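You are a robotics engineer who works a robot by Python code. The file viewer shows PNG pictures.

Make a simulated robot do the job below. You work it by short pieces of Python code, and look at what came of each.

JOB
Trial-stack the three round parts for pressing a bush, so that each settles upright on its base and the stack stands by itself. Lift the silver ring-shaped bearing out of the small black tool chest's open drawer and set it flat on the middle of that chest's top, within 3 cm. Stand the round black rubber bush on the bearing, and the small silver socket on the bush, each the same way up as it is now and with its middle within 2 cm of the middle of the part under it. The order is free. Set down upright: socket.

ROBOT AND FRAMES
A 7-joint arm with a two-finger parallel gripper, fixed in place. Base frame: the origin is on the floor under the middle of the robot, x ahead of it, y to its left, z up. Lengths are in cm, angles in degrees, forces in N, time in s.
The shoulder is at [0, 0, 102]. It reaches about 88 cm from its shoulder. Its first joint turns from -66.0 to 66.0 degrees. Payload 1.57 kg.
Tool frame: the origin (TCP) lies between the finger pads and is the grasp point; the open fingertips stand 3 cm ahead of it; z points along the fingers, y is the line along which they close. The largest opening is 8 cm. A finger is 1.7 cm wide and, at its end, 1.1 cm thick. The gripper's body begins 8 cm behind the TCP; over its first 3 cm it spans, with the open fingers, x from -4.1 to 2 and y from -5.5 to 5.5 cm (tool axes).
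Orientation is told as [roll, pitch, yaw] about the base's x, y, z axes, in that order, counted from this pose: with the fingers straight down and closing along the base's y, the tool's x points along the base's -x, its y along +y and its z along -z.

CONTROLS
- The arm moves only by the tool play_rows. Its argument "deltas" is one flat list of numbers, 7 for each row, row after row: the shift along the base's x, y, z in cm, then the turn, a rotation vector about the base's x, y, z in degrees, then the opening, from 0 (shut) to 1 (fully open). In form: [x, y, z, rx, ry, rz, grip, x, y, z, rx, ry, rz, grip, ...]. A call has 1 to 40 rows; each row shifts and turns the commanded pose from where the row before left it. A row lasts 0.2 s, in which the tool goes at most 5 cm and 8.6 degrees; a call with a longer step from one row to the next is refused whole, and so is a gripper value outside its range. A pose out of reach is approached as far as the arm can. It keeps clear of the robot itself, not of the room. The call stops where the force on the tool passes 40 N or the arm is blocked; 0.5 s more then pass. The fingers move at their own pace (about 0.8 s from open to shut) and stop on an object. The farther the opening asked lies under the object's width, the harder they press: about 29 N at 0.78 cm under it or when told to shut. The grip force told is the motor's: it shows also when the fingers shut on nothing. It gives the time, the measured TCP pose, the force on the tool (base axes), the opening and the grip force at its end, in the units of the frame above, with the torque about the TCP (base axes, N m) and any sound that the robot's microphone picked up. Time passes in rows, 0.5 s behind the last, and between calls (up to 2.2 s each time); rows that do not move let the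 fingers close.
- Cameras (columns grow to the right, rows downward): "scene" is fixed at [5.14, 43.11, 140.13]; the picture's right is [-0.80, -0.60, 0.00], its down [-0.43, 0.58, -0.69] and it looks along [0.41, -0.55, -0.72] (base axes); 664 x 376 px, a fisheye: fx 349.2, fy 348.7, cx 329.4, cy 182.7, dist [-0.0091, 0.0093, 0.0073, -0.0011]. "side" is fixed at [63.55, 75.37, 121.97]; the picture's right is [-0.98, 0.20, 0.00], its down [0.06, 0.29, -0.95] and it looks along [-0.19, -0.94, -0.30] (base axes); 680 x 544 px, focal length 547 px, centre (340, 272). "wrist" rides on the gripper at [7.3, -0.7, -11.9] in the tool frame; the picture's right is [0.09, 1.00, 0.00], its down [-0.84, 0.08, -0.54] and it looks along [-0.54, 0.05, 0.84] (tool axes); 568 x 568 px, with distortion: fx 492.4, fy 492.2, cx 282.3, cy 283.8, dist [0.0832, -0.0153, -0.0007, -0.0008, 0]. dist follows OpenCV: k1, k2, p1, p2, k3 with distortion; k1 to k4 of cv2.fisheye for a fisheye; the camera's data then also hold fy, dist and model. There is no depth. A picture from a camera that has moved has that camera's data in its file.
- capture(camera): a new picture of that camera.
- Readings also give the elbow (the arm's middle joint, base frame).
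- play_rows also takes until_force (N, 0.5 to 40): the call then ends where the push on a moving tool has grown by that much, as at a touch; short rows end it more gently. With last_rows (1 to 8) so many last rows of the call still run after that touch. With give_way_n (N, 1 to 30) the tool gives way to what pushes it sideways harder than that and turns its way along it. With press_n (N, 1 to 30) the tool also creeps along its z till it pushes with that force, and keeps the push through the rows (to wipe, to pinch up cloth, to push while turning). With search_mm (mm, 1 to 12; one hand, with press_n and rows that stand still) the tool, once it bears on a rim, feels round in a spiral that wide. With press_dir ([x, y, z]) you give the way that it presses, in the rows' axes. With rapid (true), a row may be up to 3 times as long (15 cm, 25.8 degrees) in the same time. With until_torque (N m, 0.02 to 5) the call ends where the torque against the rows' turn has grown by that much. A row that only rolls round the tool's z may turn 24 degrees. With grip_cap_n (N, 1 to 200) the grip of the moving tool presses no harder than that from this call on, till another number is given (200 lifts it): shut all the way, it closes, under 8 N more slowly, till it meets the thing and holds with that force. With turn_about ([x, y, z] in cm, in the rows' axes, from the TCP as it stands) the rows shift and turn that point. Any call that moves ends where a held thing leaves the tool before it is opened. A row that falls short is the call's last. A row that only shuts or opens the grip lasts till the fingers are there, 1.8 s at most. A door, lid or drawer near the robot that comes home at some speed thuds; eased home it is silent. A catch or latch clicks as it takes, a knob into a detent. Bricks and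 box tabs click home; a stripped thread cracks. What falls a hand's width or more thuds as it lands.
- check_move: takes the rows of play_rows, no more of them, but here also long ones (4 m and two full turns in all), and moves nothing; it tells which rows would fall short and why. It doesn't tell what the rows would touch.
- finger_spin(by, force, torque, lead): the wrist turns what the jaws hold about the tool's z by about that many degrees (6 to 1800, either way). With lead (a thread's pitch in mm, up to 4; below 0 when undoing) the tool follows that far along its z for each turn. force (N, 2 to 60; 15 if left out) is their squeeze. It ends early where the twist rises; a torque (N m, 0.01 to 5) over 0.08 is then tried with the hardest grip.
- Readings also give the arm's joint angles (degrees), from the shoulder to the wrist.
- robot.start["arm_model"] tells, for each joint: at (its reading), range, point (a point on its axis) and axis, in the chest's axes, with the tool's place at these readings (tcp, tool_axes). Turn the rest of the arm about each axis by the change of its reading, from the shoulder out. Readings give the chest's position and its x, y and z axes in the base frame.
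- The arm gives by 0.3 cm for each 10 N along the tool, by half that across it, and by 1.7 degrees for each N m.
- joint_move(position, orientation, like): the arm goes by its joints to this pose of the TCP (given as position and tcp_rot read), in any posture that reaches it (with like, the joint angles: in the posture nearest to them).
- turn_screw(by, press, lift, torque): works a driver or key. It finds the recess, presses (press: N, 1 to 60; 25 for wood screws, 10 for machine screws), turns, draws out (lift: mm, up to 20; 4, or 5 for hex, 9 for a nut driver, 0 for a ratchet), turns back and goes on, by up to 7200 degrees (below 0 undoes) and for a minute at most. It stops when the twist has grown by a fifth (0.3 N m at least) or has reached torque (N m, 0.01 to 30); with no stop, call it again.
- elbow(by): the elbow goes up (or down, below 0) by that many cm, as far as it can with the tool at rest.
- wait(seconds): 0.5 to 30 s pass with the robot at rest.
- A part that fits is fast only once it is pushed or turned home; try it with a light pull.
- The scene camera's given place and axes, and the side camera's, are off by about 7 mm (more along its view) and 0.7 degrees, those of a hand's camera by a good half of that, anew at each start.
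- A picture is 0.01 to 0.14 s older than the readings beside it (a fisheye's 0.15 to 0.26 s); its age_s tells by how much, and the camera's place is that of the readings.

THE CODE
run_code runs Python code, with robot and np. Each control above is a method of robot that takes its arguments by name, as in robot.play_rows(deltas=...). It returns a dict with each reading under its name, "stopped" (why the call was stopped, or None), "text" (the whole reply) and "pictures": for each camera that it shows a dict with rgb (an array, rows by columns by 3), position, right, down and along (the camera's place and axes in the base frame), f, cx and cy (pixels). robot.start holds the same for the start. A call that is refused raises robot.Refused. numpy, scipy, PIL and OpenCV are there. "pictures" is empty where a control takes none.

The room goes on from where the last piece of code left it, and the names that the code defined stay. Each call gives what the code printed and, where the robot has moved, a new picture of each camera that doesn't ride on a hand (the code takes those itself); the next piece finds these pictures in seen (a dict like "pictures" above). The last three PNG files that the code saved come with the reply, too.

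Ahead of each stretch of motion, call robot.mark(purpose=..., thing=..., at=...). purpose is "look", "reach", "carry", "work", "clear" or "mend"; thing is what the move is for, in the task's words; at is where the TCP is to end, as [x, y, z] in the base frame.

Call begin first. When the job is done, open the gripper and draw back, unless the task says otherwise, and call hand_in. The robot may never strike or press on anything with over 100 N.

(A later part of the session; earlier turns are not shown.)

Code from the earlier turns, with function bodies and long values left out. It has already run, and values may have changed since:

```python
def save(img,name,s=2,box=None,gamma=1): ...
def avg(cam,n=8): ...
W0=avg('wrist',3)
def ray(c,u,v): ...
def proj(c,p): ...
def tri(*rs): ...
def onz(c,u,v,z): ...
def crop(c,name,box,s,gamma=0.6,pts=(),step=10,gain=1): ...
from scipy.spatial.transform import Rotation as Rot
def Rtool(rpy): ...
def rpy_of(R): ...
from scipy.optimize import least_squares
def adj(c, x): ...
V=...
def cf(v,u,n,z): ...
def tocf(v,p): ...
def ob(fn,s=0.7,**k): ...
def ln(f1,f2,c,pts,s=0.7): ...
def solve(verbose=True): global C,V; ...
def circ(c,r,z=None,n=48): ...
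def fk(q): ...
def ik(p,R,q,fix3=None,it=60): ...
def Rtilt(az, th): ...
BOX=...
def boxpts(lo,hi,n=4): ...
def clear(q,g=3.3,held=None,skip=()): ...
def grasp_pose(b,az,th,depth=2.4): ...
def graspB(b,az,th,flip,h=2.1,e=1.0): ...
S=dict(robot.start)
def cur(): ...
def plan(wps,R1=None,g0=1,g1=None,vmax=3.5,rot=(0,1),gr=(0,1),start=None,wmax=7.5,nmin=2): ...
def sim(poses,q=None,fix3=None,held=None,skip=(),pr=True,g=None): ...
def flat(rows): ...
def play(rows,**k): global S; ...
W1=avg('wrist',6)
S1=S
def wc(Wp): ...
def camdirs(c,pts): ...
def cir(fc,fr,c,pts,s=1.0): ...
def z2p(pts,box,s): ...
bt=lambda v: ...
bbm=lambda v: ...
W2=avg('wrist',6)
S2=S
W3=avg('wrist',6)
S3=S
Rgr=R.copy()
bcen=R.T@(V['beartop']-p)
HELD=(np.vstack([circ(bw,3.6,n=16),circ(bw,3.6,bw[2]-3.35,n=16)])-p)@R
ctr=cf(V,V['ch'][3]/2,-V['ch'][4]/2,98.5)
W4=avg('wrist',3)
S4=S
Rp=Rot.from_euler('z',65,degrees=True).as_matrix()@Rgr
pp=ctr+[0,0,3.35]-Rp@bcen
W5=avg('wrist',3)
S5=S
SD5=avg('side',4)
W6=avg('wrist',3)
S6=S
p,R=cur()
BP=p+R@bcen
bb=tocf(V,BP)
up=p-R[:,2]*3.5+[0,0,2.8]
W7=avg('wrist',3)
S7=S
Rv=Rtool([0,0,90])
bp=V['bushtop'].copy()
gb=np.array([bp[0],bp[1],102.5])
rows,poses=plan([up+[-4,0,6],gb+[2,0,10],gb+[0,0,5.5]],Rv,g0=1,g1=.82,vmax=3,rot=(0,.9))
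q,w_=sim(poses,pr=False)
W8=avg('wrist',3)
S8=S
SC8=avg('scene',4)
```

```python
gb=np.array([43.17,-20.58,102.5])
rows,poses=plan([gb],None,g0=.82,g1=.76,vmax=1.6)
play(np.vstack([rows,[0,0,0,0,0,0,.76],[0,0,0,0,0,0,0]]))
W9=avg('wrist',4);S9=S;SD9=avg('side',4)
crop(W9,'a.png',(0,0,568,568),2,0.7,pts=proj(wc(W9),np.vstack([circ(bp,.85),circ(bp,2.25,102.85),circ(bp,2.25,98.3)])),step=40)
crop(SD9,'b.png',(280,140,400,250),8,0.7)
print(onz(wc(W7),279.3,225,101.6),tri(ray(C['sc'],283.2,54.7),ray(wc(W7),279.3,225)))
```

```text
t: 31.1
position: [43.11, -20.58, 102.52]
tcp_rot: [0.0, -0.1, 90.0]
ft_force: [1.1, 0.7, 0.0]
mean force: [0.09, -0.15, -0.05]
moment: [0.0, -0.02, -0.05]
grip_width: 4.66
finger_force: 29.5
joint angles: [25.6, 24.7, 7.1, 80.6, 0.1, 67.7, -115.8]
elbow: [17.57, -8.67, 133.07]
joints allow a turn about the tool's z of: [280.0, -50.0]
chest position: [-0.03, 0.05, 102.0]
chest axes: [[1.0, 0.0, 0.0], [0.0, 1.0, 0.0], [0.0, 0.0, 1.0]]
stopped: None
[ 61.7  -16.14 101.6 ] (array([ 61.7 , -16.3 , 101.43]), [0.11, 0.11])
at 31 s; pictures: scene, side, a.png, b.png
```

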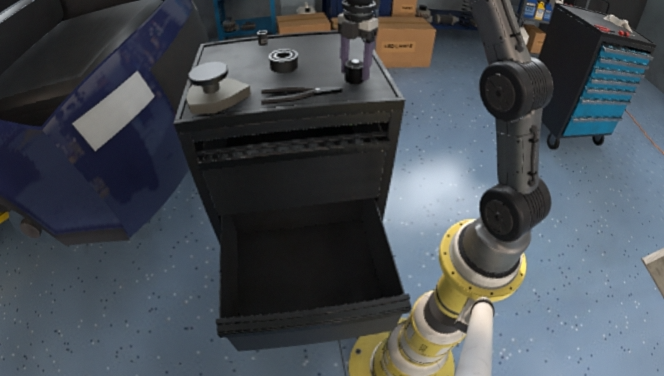

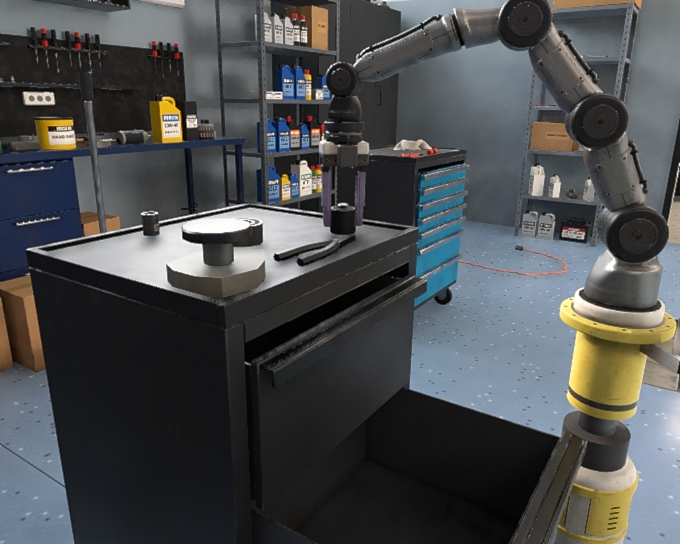

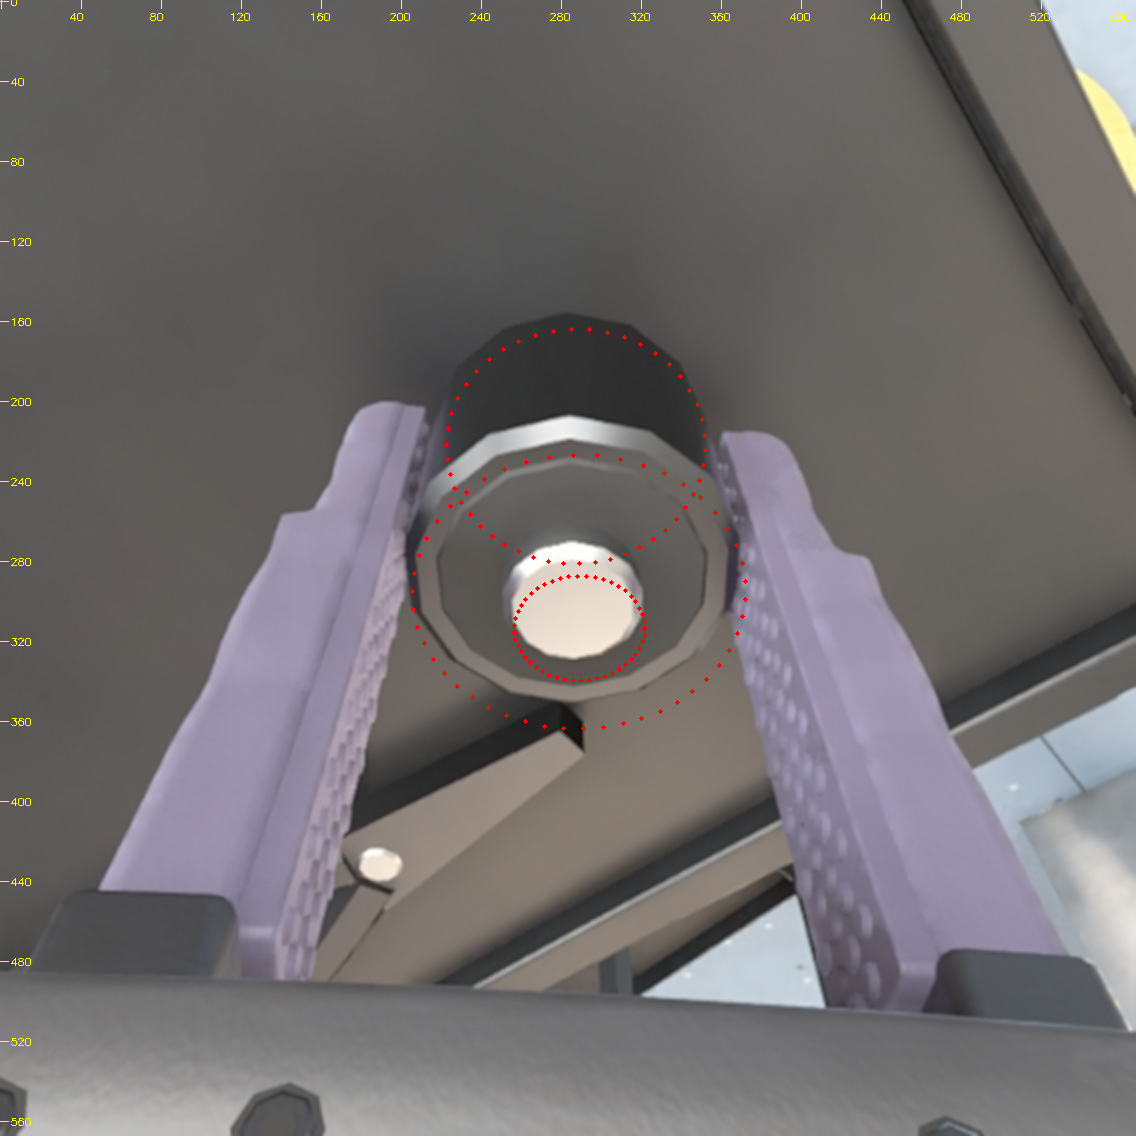

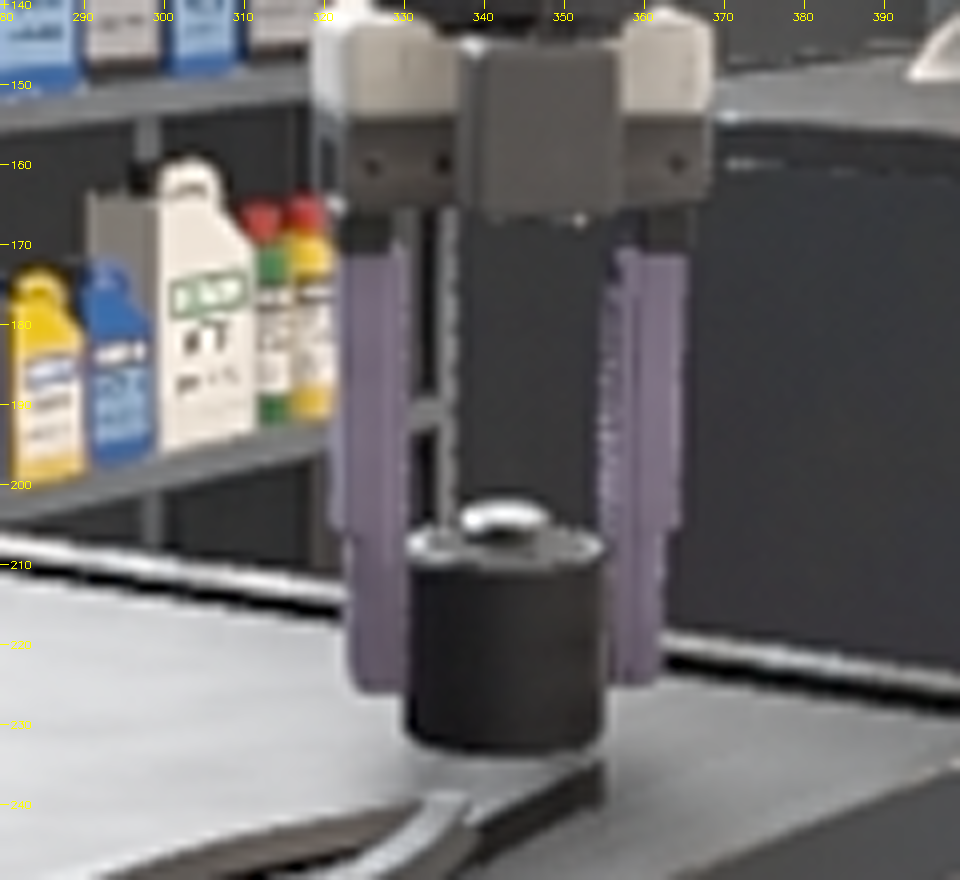

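```python
pairs=[(W0,robot.start),(W1,S1),(W2,S2),(W3,S3),(W4,S4),(W5,S5),(W6,S6),(W7,S7),(W8,S8),(W9,S9)]
def Bm(c):
    B=np.stack([c['right'],c['down'],c['along']],1);U,_,Vt=np.linalg.svd(B);return U@Vt
ts=[];rs=[]
for Wp,Sp in pairs:
    R=Rtool(Sp['tcp_rot']);ts.append(R.T@(Wp['position']-Sp['position']));rs.append(R.T@Bm(Wp))
    pf,Rf,_,_=fk(np.array(Sp['joint angles']))
    print(ts[-1].round(2),np.degrees(Rot.from_matrix(rs[-1]@rs[0].T).as_rotvec()).round(2),(pf-Sp['position']).round(2))
tn=np.mean(ts,0);Rn=Rot.from_matrix(np.array(rs)).mean().as_matrix();print(tn)
def wc2(Wp,Sp):
    Ra=Bm(Wp)@Rn.T;R=Rot.from_matrix(np.array([Ra,Rtool(Sp['tcp_rot'])])).mean().as_matrix()
    p=.5*(Wp['position']-R@tn+Sp['position']);d=dict(Wp);c=C['wt']
    d['position']=p+R@c['position']
    for k in('right','down','along'):d[k]=R@c[k]
    d['tcp']=p;d['R']=R
    return d
for Wp,Sp,pv,bt_ in[(W0,robot.start,(375.3,238),(210.3,203)),(W8,S8,(209.3,351.5),(289,217.5)),(W9,S9,(190.3,432.5),(287,304.5))]:
    c=wc2(Wp,Sp);print(proj(c,V['pivot']).round(1),pv,proj(c,V['bushtop']).round(1),bt_)
print(tri(ray(wc2(W0,robot.start),375.3,238),ray(wc2(W8,S8),209.3,351.5),ray(wc2(W9,S9),190.3,432.5)))
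print(tri(ray(wc2(W0,robot.start),210.3,203),ray(wc2(W8,S8),289,217.5),ray(wc2(W9,S9),287,304.5)))
print(tri(ray(wc2(W0,robot.start),210.3,203),ray(wc2(W8,S8),289,217.5)))
crop(W9,'a.png',(180,140,400,370),5,0.7)
crop(W8,'b.png',(200,100,380,280),6,0.7)
```

```text
[  7.23  -0.56 -12.01] [0. 0. 0.] [0.08 0.04 0.04]
[  7.36  -0.61 -11.96] [-0.04 -0.13  0.14] [-0.03  0.06  0.06]
[  7.31  -0.62 -11.91] [ 0.02 -0.   -0.01] [-0.   -0.05  0.01]
[  7.15  -0.68 -11.94] [-0.01 -0.02  0.1 ] [ 0.05  0.04 -0.09]
[  7.28  -0.49 -11.89] [ 0.03 -0.08  0.13] [-0.01 -0.05  0.02]
[  7.32  -0.69 -11.89] [ 0.13 -0.16  0.08] [ 0.   -0.04  0.07]
[  7.36  -0.66 -11.93] [-0.01 -0.31  0.18] [ 0.07  0.02 -0.03]
[  7.35  -0.53 -11.81] [ 0.14 -0.2   0.11] [-0.01 -0.17 -0.05]
[  7.33  -0.63 -11.93] [-0.02 -0.07 -0.04] [ 0.05 -0.08 -0.01]
[  7.54  -0.68 -11.79] [ 0.13 -0.06 -0.07] [ 0.01 -0.04 -0.06]
[  7.32230433  -0.6142184  -11.90673434]
[374.7 237.5] (375.3, 238) [209.8 202.3] (210.3, 203)
[206.4 349.2] (209.3, 351.5) [286.9 213.7] (289, 217.5)
[187.9 434.2] (190.3, 432.5) [286.2 305. ] (287, 304.5)
(array([ 46.31, -10.54,  99.47]), [0.09, 0.11, 0.11])
(array([ 43.11, -20.52, 103.51]), [0.04, 0.09, 0.08])
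(array([ 43.07, -20.5 , 103.66]), [0.01, 0.01])
at 31 s; pictures: a.png, b.png
```

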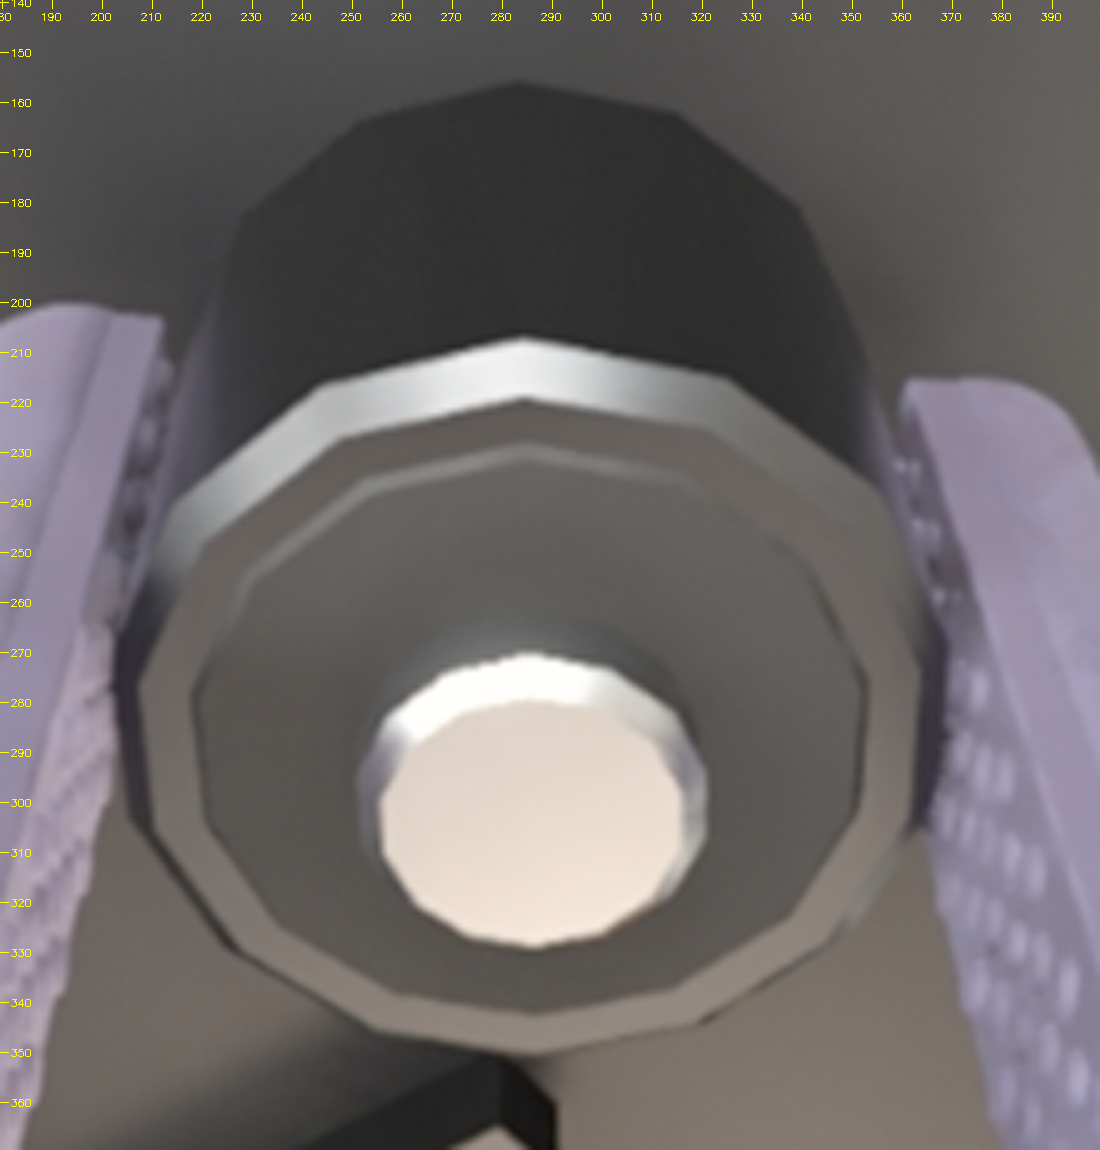

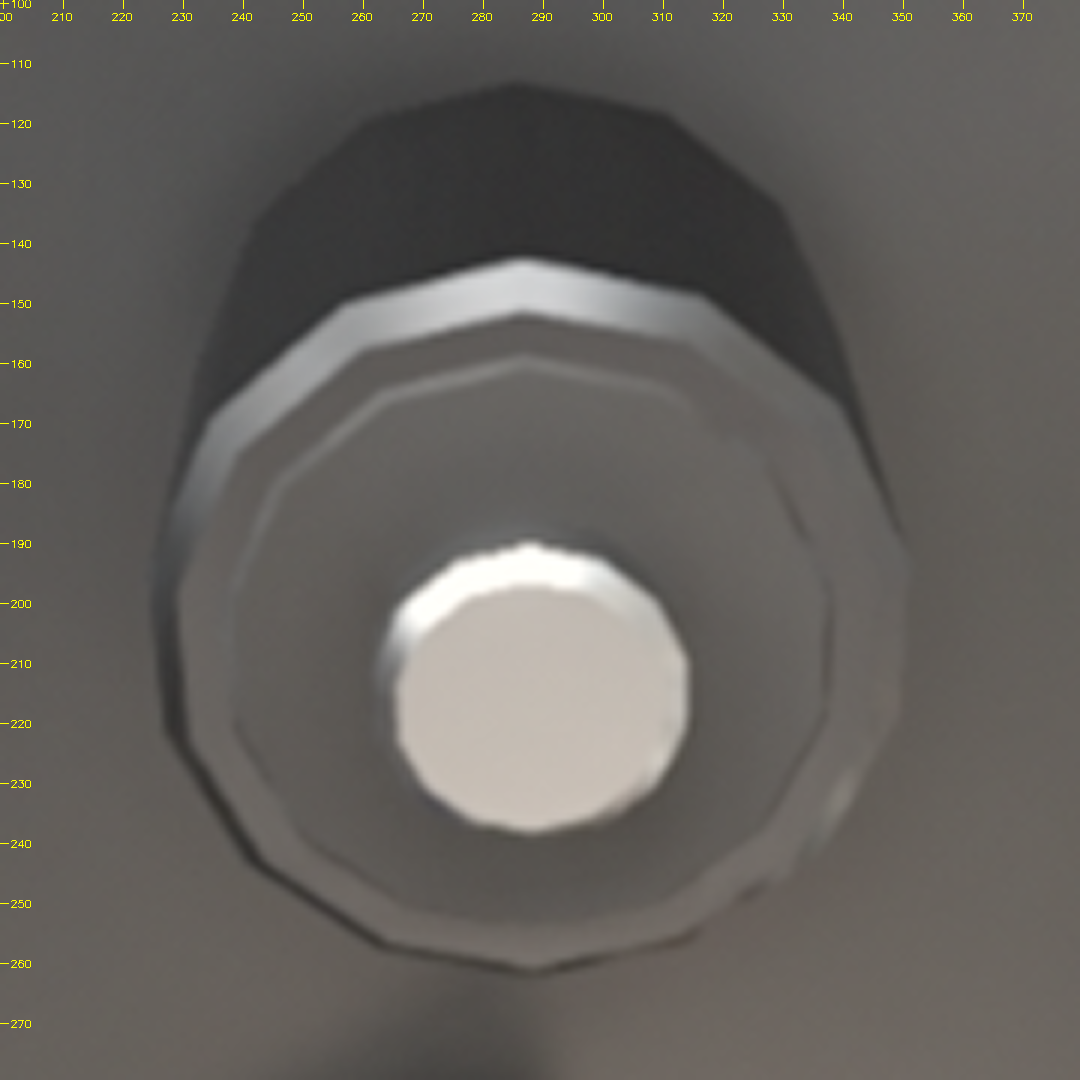

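```python
c=wc2(W7,S7);BP=tri(ray(C['sc'],283.2,54.7),ray(c,279.3,225))[0];print(BP,onz(c,279.3,225,101.6))
BP=onz(c,279.3,225,101.6)
p,R=cur()
tgt=np.array([BP[0],BP[1],p[2]+3.35])
robot.mark(purpose='carry',thing='round black rubber bush',at=[float(x) for x in tgt.round(1)])
rows,poses=plan([p+[0.3,0,7],tgt+[-1,0,4.5],tgt+[0,0,1.3]],Rv,g0=0,vmax=3)
print([ (x[0]).round(1).tolist() for x in poses])
play(rows)
W10=avg('wrist',4);S10=S;SD10=avg('side',4);SC10=avg('scene',4)
c=wc2(W10,S10)
crop(W10,'a.png',(100,50,480,400),3,0.7,pts=proj(c,np.vstack([circ(BP,3.57),circ(BP,3.12),circ(BP,2.34),circ(BP,1.82)])),step=20)
crop(SD10,'b.png',(180,140,300,250),8,0.7)
```

```text
[ 61.56 -16.2  101.51] [ 61.57 -16.1  101.6 ]
[[43.1, -20.6, 103.0], [43.2, -20.6, 104.4], [43.4, -20.6, 106.8], [45.3, -20.1, 108.7], [47.9, -19.4, 109.5], [50.7, -18.7, 109.9], [53.4, -18.0, 110.0], [56.1, -17.3, 110.0], [58.9, -16.6, 109.8], [61.0, -16.1, 109.0], [61.4, -16.1, 107.6], [61.6, -16.1, 107.2]]
t: 33.3
position: [56.53, -17.25, 110.05]
tcp_rot: [0.0, -0.1, 90.0]
ft_force: [0.2, 0.3, -1.6]
moment: [0.0, 0.02, 0.01]
grip_width: 4.66
finger_force: 28.8
joint angles: [17.0, 64.2, -11.2, 15.6, 0.1, 111.5, -107.0]
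elbow: [31.77, -9.65, 118.62]
out of reach, approached as far as the arm can: row 9 (row 9: the arm is stretched; short by 2.3 cm and 0.0 degrees)
joints allow a turn about the tool's z of: [280.0, -60.0]
chest position: [-0.03, 0.05, 102.0]
chest axes: [[1.0, 0.0, 0.0], [0.0, 1.0, 0.0], [0.0, 0.0, 1.0]]
stopped: None
at 33 s; pictures: scene, side, a.png, b.png
```

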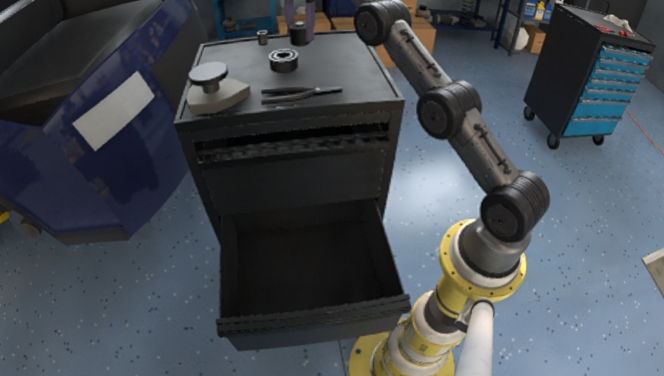

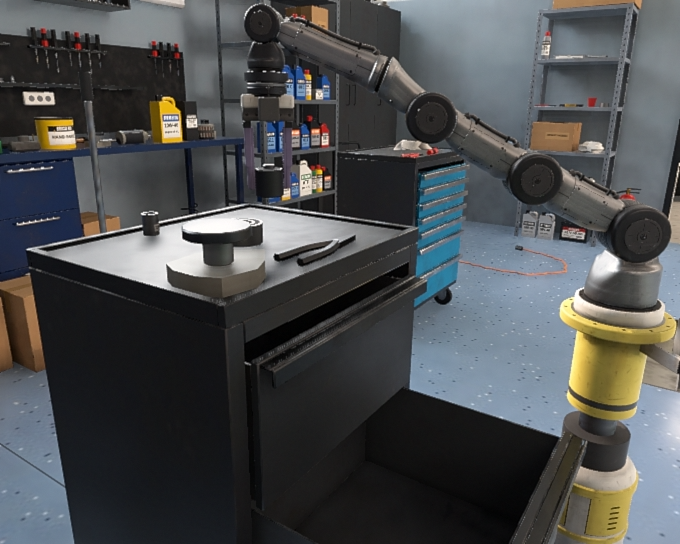

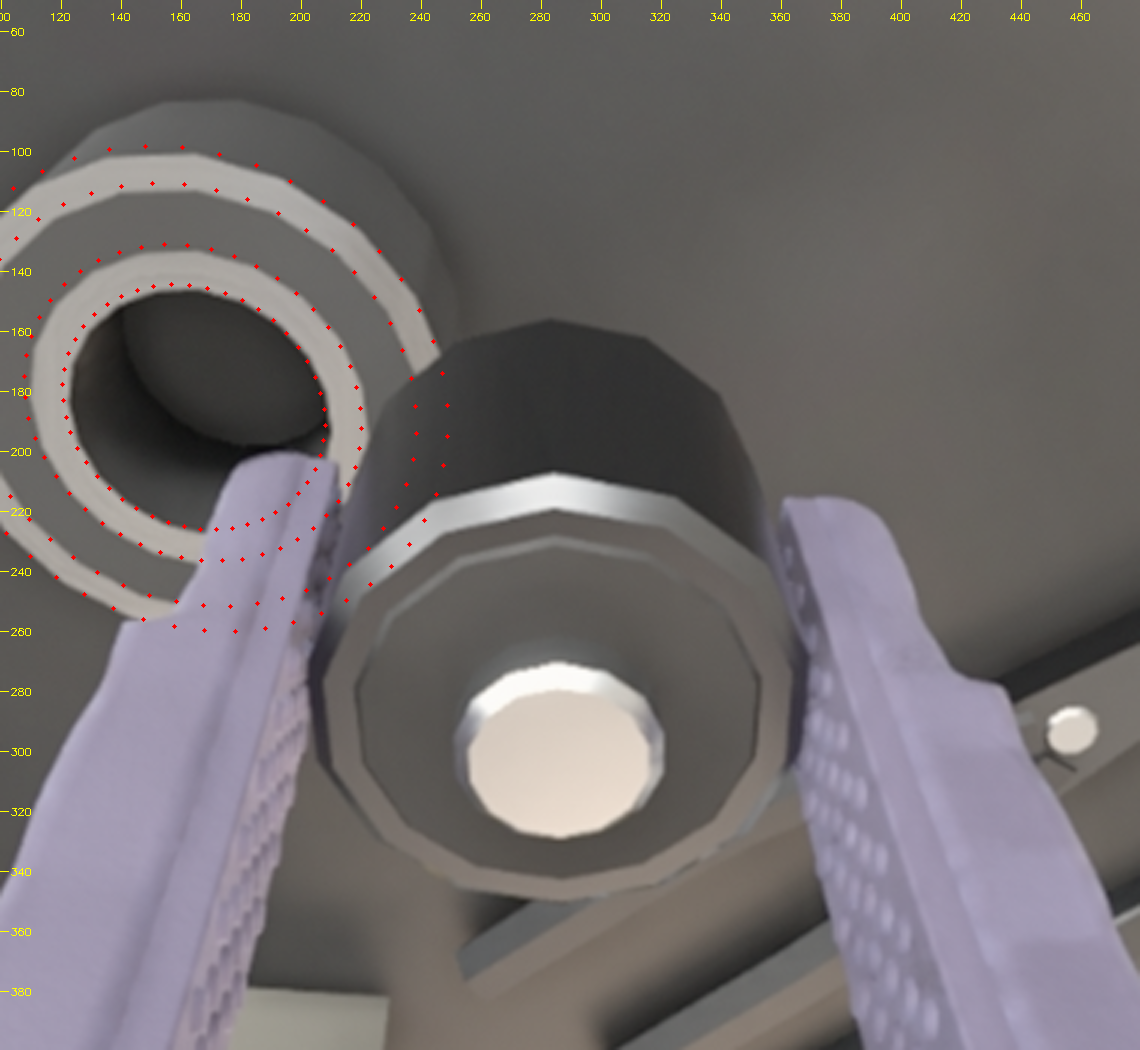

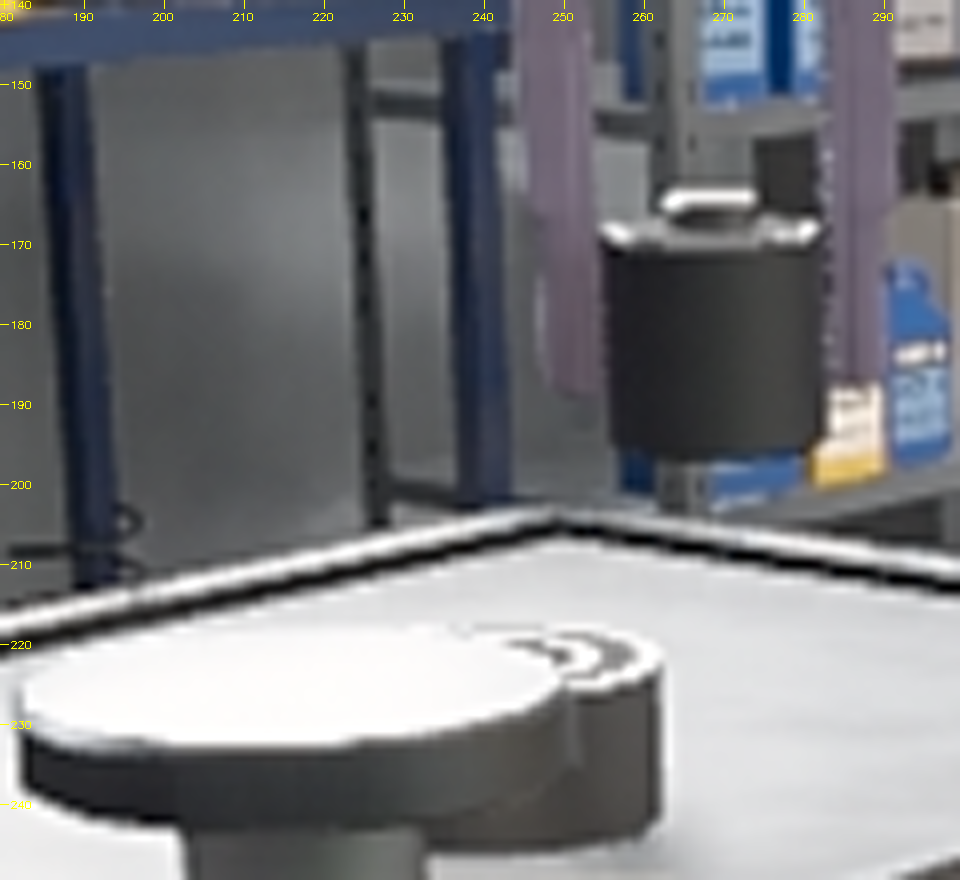

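```python
def fitcirc(c,sets,z,x0):
    # sets: list of (radius, dz, pixel pts); fit centre x,y (and z if z is None)
    def f(x):
        r=[]
        for rad,dz,pts in sets:
            for u in pts:
                o,d=ray(c,*u);zz=(x[2] if z is None else z)+dz;X=o+d*(zz-o[2])/d[2];r.append(np.linalg.norm(X[:2]-x[:2])-rad)
        return r
    s=least_squares(f,x0 if z is None else x0[:2]);return s.x.round(3),np.round(np.std(s.fun),3)
c=wc2(W10,S10);bx=(100,50)
sets=[(1.82,0,z2p([(68,400),(190,289),(331,420),(195,532),(100,325),(290,335),(110,490)],bx,3)),(2.34,0,z2p([(31,390),(185,250),(368,430),(190,562),(65,295),(315,315),(75,495)],bx,3)),(3.12,0,z2p([(165,190),(50,220),(350,270),(160,602),(20,510)],bx,3)),(3.57,0,z2p([(160,154),(30,187),(360,230),(130,618),(10,543)],bx,3))]
print(fitcirc(c,sets,101.6,BP),fitcirc(c,sets,None,BP),c['tcp'])
print('pin in tool',onz(C['wt'],286,304.3,-1.0),'bottom near vertex',onz(C['wt'],283.3,155.8,4.25),onz(C['wt'],283.3,155.8,4.1),'ring',onz(C['wt'],284.5,219,-.4),onz(C['wt'],287,350.5,-.4),onz(C['wt'],202,272,-.2),onz(C['wt'],369.5,270,-.2))
for lean in(6,7,8,9):
    Rl=Rot.from_euler('y',-lean,degrees=True).as_matrix()@Rv
    for h in(0,1.2):
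        pt=np.array([61.5,-16.05,101.6+2.3*np.sin(np.radians(lean))+h])-Rl@np.array([-.1,0,4.25])
        q,e=ik(pt,Rl,[15,55,0,30,0,95,-105],fix3=-2);wr=pt-Rl[:,2]*22.1-[0,0,102]
        print(lean,h,pt.round(2),np.linalg.norm(wr).round(2),q.round(1),round(e,4))
p,R=cur();print(np.linalg.norm(p-R[:,2]*22.1-[0,0,102]))
```

```text
(array([ 61.502, -16.027]), np.float64(0.025)) (array([ 61.486, -16.048, 101.657]), np.float64(0.024)) [ 56.57753917 -17.2263733  110.05651463]
pin in tool [-0.11 -0.   -1.  ] bottom near vertex [ 2.09 -0.25  4.25] [ 2.14 -0.26  4.1 ] ring [ 2.04 -0.24 -0.4 ] [-2.18  0.23 -0.4 ] [ 0.19 -2.29 -0.2 ] [ 0.66  2.18 -0.2 ]
6 0 [ 61.06 -16.15 106.07] 66.26 [  15.4   61.7   -2.    15.1    1.6   99.5 -105. ] 0.0
6 1.2 [ 61.06 -16.15 107.27] 66.74 [  15.4   64.2   -2.     7.1    1.6  104.9 -104.9] 0.0056
7 0 [ 60.98 -16.15 106.1 ] 65.85 [  15.5   57.4   -2.    24.5    1.9   93.4 -105.3] 0.0
7 1.2 [ 60.98 -16.15 107.3 ] 66.33 [  15.5   62.7   -2.    10.1    1.9  102.4 -105. ] 0.0003
8 0 [ 60.91 -16.15 106.13] 65.44 [  15.6   55.    -2.    29.7    2.2   89.7 -105.5] 0.0
8 1.2 [ 60.91 -16.15 107.33] 65.92 [  15.6   56.8   -2.    23.3    2.2   94.2 -105.3] 0.0
9 0 [ 60.84 -16.15 106.16] 65.03 [  15.7   53.1   -2.    33.7    2.4   86.6 -105.7] 0.0
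9 1.2 [ 60.84 -16.15 107.36] 65.51 [  15.7   54.2   -2.    28.8    2.4   90.3 -105.5] 0.0
66.35929538265981
at 33 s; pictures: none, as the robot has not moved
```

```python
BP=np.array([61.5,-16.04,101.62])
lean=8.0
Rl=Rot.from_euler('y',-lean,degrees=True).as_matrix()@Rv
pt=np.array([BP[0],BP[1],101.6+2.3*np.sin(np.radians(lean))])-Rl@np.array([-.13,0,4.25])
hov=pt+[0,0,1.0]
qh,e=ik(hov,Rl,[15,55,0,30,0,95,-105],fix3=0);print(qh,e)
qs=np.array(S['joint angles']);zs=[]
for a in np.linspace(0,1,9):
    p_,R_,_,_=fk(qs+a*(qh-qs));zs.append((p_+R_@[0,0,4.25]).round(2));
print(np.array(zs))
if min(z[2] for z in zs)>102.6:
    robot.mark(purpose='carry',thing='round black rubber bush',at=[float(x) for x in pt.round(1)])
    try:
        S=robot.joint_move(position=[float(x) for x in hov],orientation=[float(x) for x in rpy_of(Rl)],like=[float(x) for x in qh]);print(S['text'])
    except robot.Refused as ex: print('refused',ex)
W11=avg('wrist',4);S11=S;SD11=avg('side',4);SC11=avg('scene',4)
c=wc2(W11,S11)
crop(W11,'a.png',(140,70,440,370),4,0.7,pts=proj(c,np.vstack([circ(BP,3.57),circ(BP,3.12),circ(BP,2.34),circ(BP,1.82)])),step=20)
crop(SD11,'b.png',(180,140,300,250),8,0.7)
```

```text
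[  15.62195338   55.70193119    0.           22.87255771    2.16230346   93.70824285 -105.32780947] 7.508221710335812e-07
[[ 56.5  -17.23 105.78]
 [ 57.19 -17.14 105.43]
 [ 57.86 -17.03 105.07]
 [ 58.51 -16.91 104.71]
 [ 59.15 -16.78 104.36]
 [ 59.77 -16.64 104.  ]
 [ 60.36 -16.49 103.64]
 [ 60.94 -16.34 103.28]
 [ 61.5  -16.17 102.92]]
t: 34.4
position: [60.99, -16.01, 107.09]
tcp_rot: [-8.2, 0.1, 90.1]
ft_force: [-0.7, 0.2, -2.1]
moment: [0.02, 0.02, 0.0]
grip_width: 4.66
finger_force: 29.2
joint angles: [15.6, 58.1, -6.4, 28.0, 2.2, 92.5, -105.4]
elbow: [30.82, -8.82, 120.94]
chest position: [-0.03, 0.05, 102.0]
chest axes: [[1.0, 0.0, 0.0], [0.0, 1.0, 0.0], [0.0, 0.0, 1.0]]
at 34 s; pictures: scene, side, a.png, b.png
```

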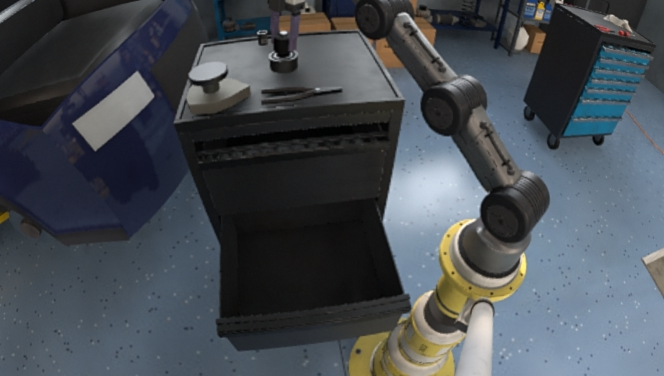

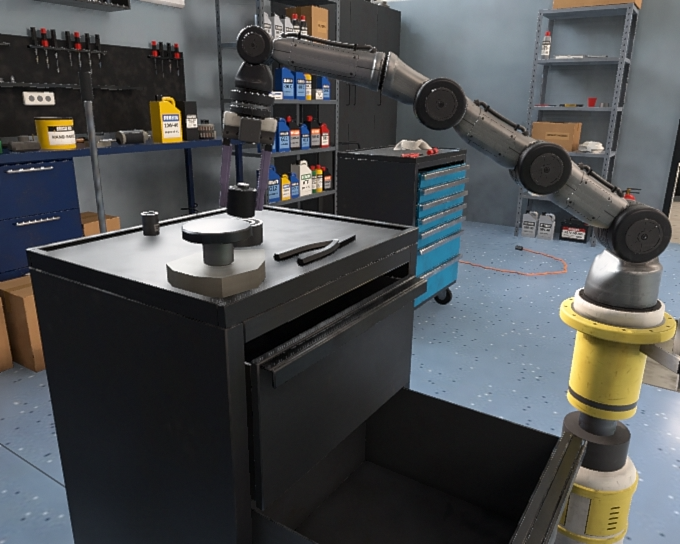

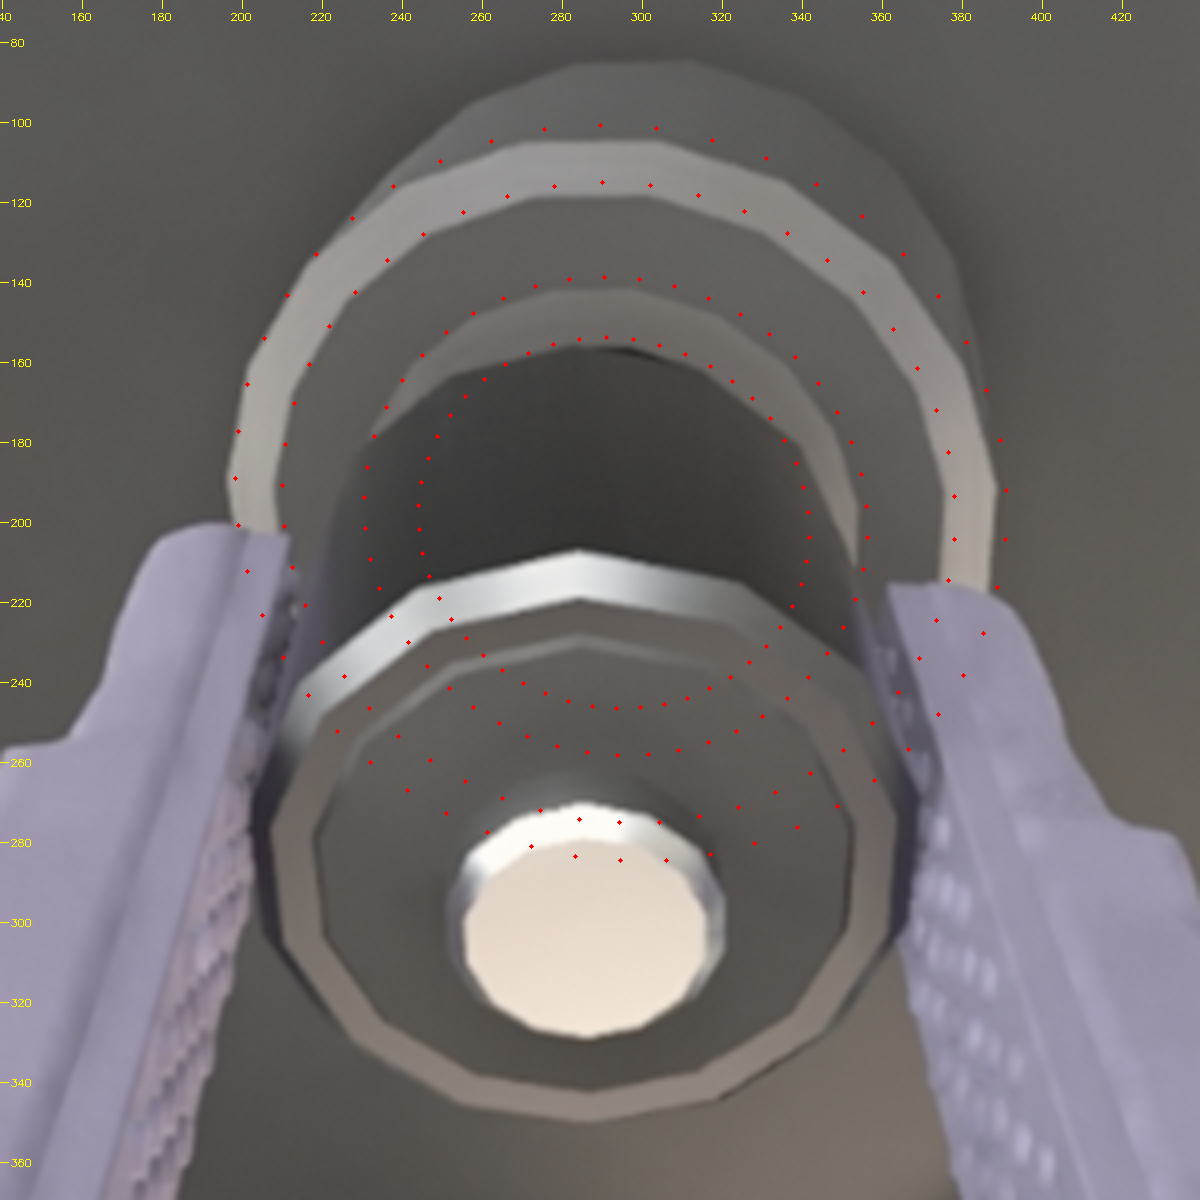

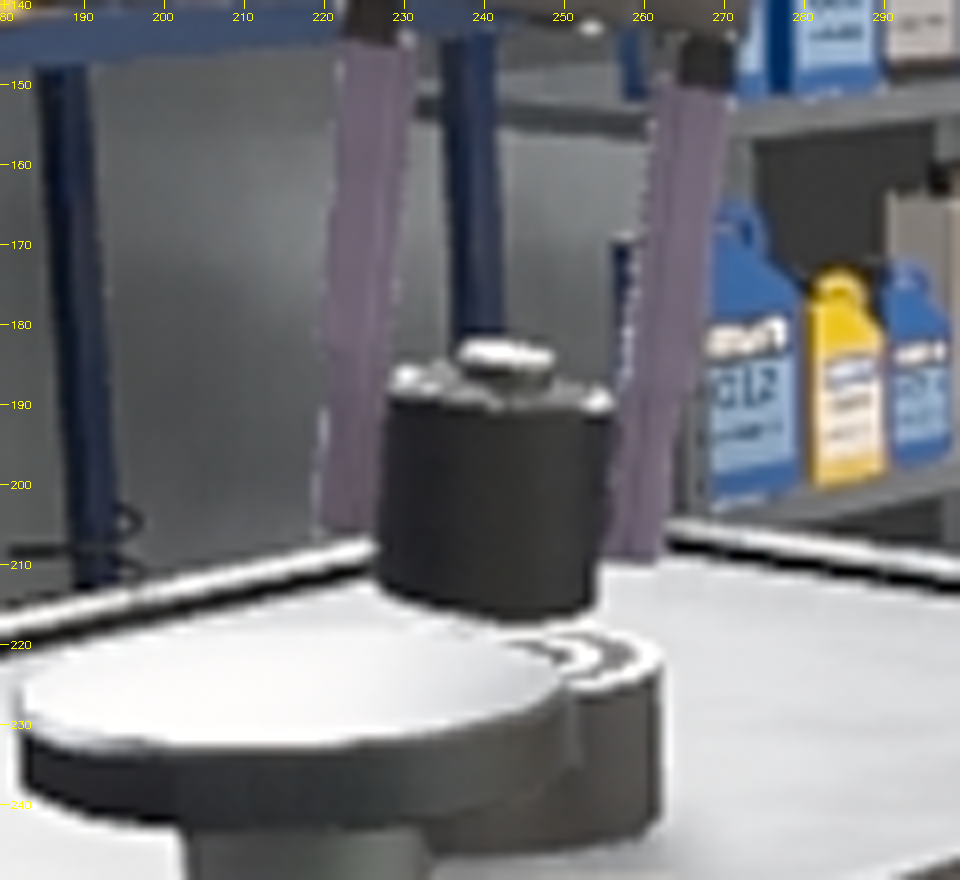

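```python
bx=(140,70)
sets=[(2.34,0,z2p([(595,288),(470,322),(715,317),(795,372),(845,460),(858,520),(405,380)],bx,4)),(3.12,0,z2p([(590,196),(274,485),(944,500),(440,240),(765,235),(350,310),(855,305),(300,390),(917,390)],bx,4)),(3.57,0,z2p([(590,141),(227,480),(997,487),(405,183),(790,180),(308,265),(892,262),(248,370),(965,367)],bx,4))]
f1=fitcirc(c,sets,101.62,BP);f2=fitcirc(c,sets,None,BP);base=c['tcp']+c['R']@[-.13,0,4.25];print(f1,f2,base)
d=f1[0]-base[:2];print(d)
assert np.abs(d).max()<.4
rows=[[d[0]/2,d[1]/2,-.25,0,0,0,0]]*2+[[0,0,-.1,0,0,0,0]]*11
print(robot.check_move(deltas=flat(rows))['text'])
play(rows,until_force=2.5)
W12=avg('wrist',4);S12=S;SD12=avg('side',4)
c=wc2(W12,S12)
crop(W12,'a.png',(140,70,440,370),4,0.7,pts=proj(c,np.vstack([circ(BP,3.57),circ(BP,3.12),circ(BP,2.34),circ(BP,1.82)])),step=20)
crop(SD12,'b.png',(180,140,300,250),8,0.7)
```

```text
(array([ 61.552, -15.938]), np.float64(0.022)) (array([ 61.547, -15.947, 101.668]), np.float64(0.022)) [ 61.61643386 -15.94514582 102.87442387]
[-0.06443386  0.00714582]
every row is in reach
t: 36.8
position: [60.8, -16.19, 106.28]
tcp_rot: [-8.1, 0.1, 90.1]
ft_force: [-0.6, 0.3, -2.1]
moment: [0.0, 0.01, 0.04]
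grip_width: 4.66
finger_force: 28.9
joint angles: [15.6, 53.1, 2.4, 26.5, 2.2, 90.3, -105.5]
elbow: [30.55, -8.55, 121.17]
joints allow a turn about the tool's z of: [270.0, -60.0]
chest position: [-0.03, 0.05, 102.0]
chest axes: [[1.0, 0.0, 0.0], [0.0, 1.0, 0.0], [0.0, 0.0, 1.0]]
stopped in row 9: the force on the tool changed by as much as was asked; the commanded pose now lies on the row's line, as far along as the tool got
stopped: stopped in row 9: the force on the tool changed by as much as was asked; the commanded pose now lies on the row's line, as far along as the tool got
at 37 s; pictures: scene, side, a.png, b.png
```

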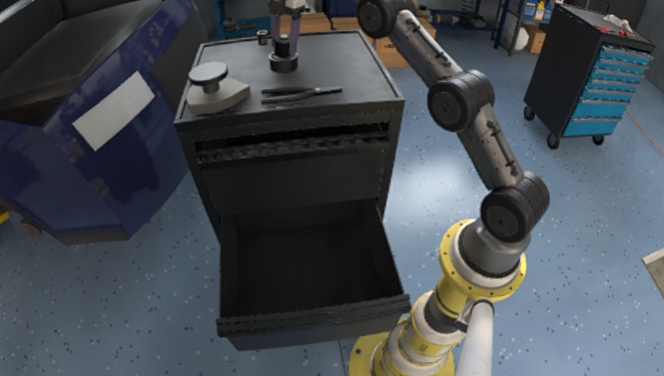

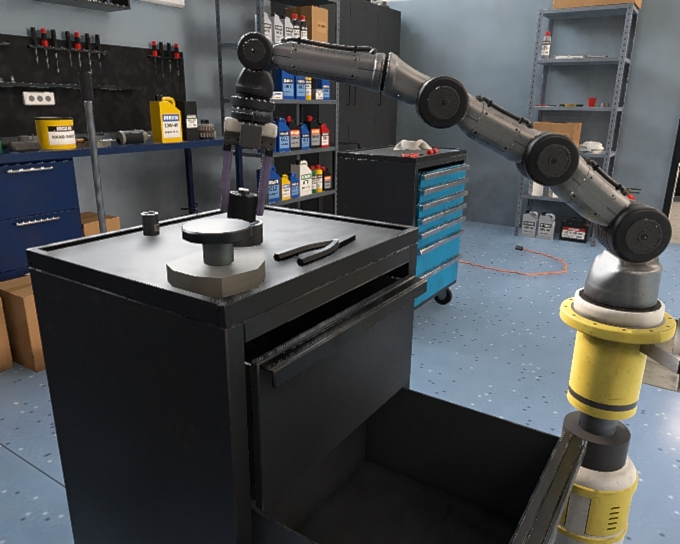

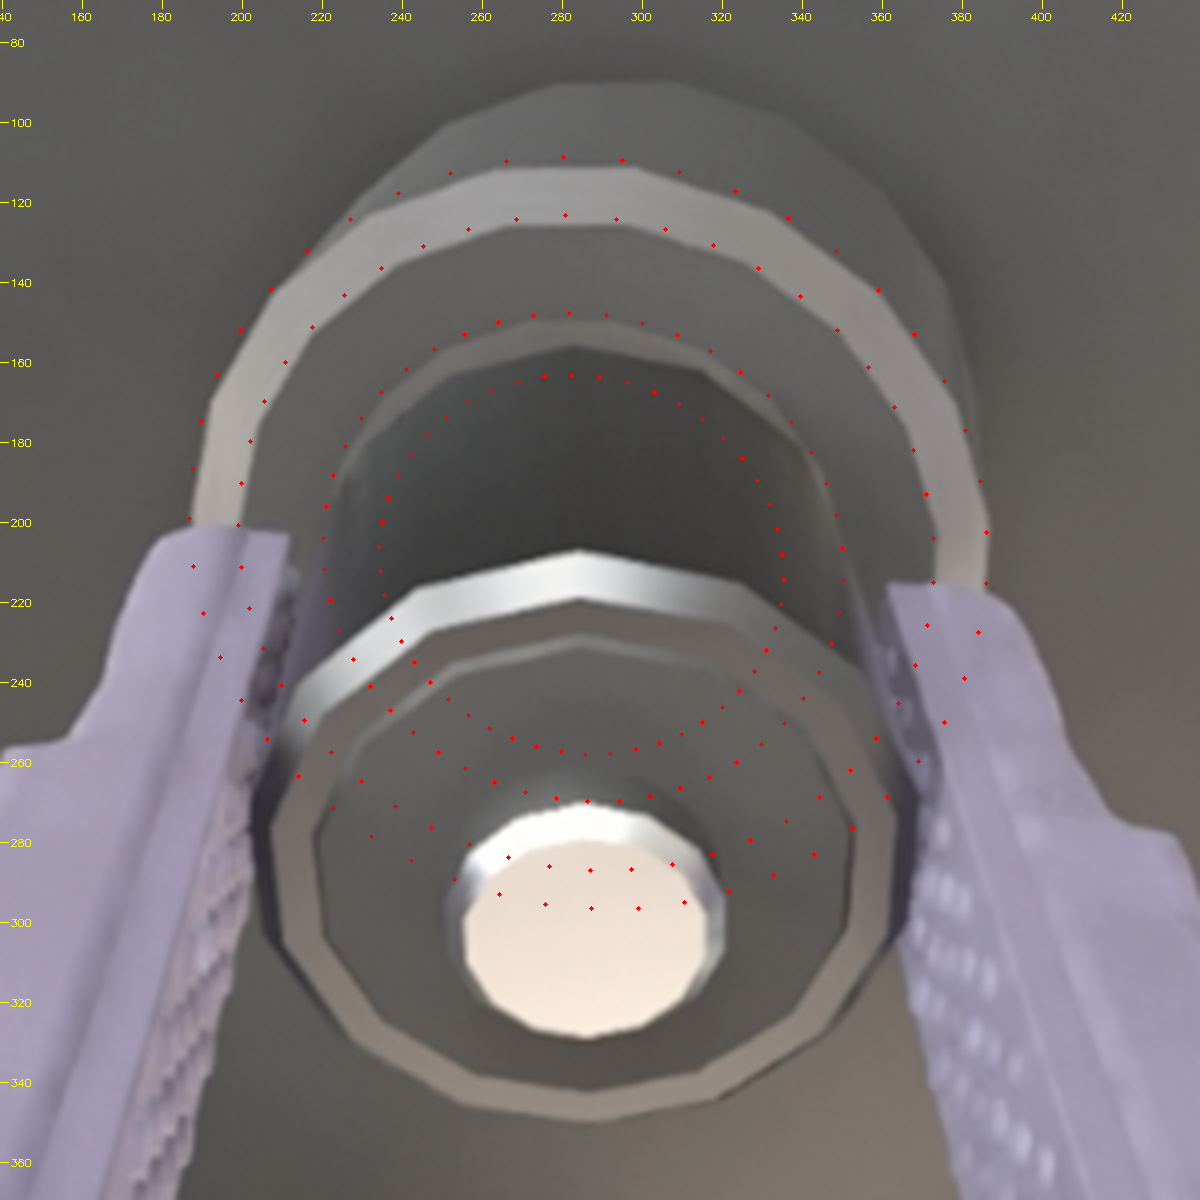

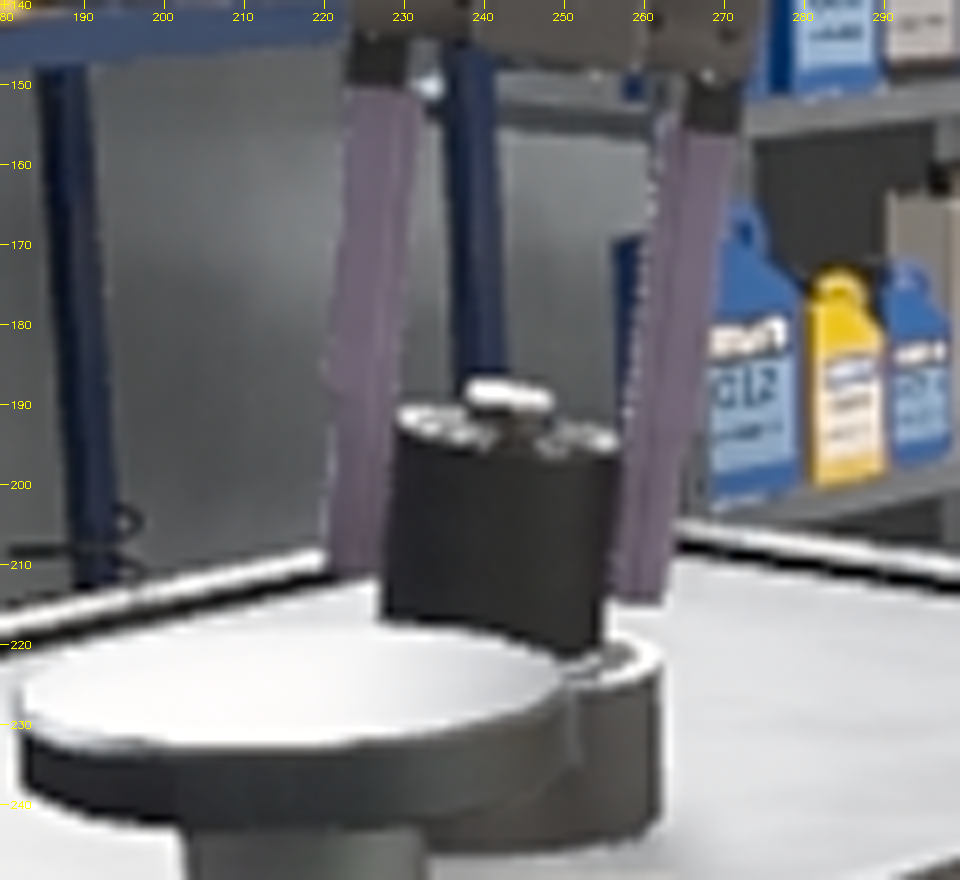

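```python
p,R=cur()
Ru=Rot.from_euler('y',-18,degrees=True).as_matrix()@Rv
up=np.array([61.3,-16.2,108.9])-Ru[:,2]*3
robot.mark(purpose='clear',thing='round black rubber bush',at=[float(x) for x in up.round(1)])
rows=[[0,0,-.08,0,0,0,.52]]+[[0,0,0,0,0,0,g] for g in(.585,.625,.665,.705,.745,.785,.95)]
play(rows)
W13=avg('wrist',4);S13=S;SD13=avg('side',4)
c=wc2(W13,S13)
crop(W13,'a.png',(140,70,440,370),3,0.7,pts=proj(c,np.vstack([circ(BP,3.57),circ(BP,2.34),circ(BP,.8,106.85)])),step=20)
crop(SD13,'b.png',(180,140,300,250),8,0.7)
```

```text
t: 38.5
position: [60.86, -16.07, 106.14]
tcp_rot: [-8.3, 0.1, 90.1]
ft_force: [0.4, -0.1, 0.2]
mean force: [-0.12, -0.36, 0.2]
moment: [-0.01, -0.04, 0.01]
grip_width: 7.64
finger_force: 0.1
joint angles: [15.6, 52.7, 2.8, 26.9, 2.2, 89.8, -105.6]
elbow: [30.12, -8.56, 121.41]
joints allow a turn about the tool's z of: [270.0, -60.0]
chest position: [-0.03, 0.05, 102.0]
chest axes: [[1.0, 0.0, 0.0], [0.0, 1.0, 0.0], [0.0, 0.0, 1.0]]
stopped: None
at 39 s; pictures: scene, side, a.png, b.png
```

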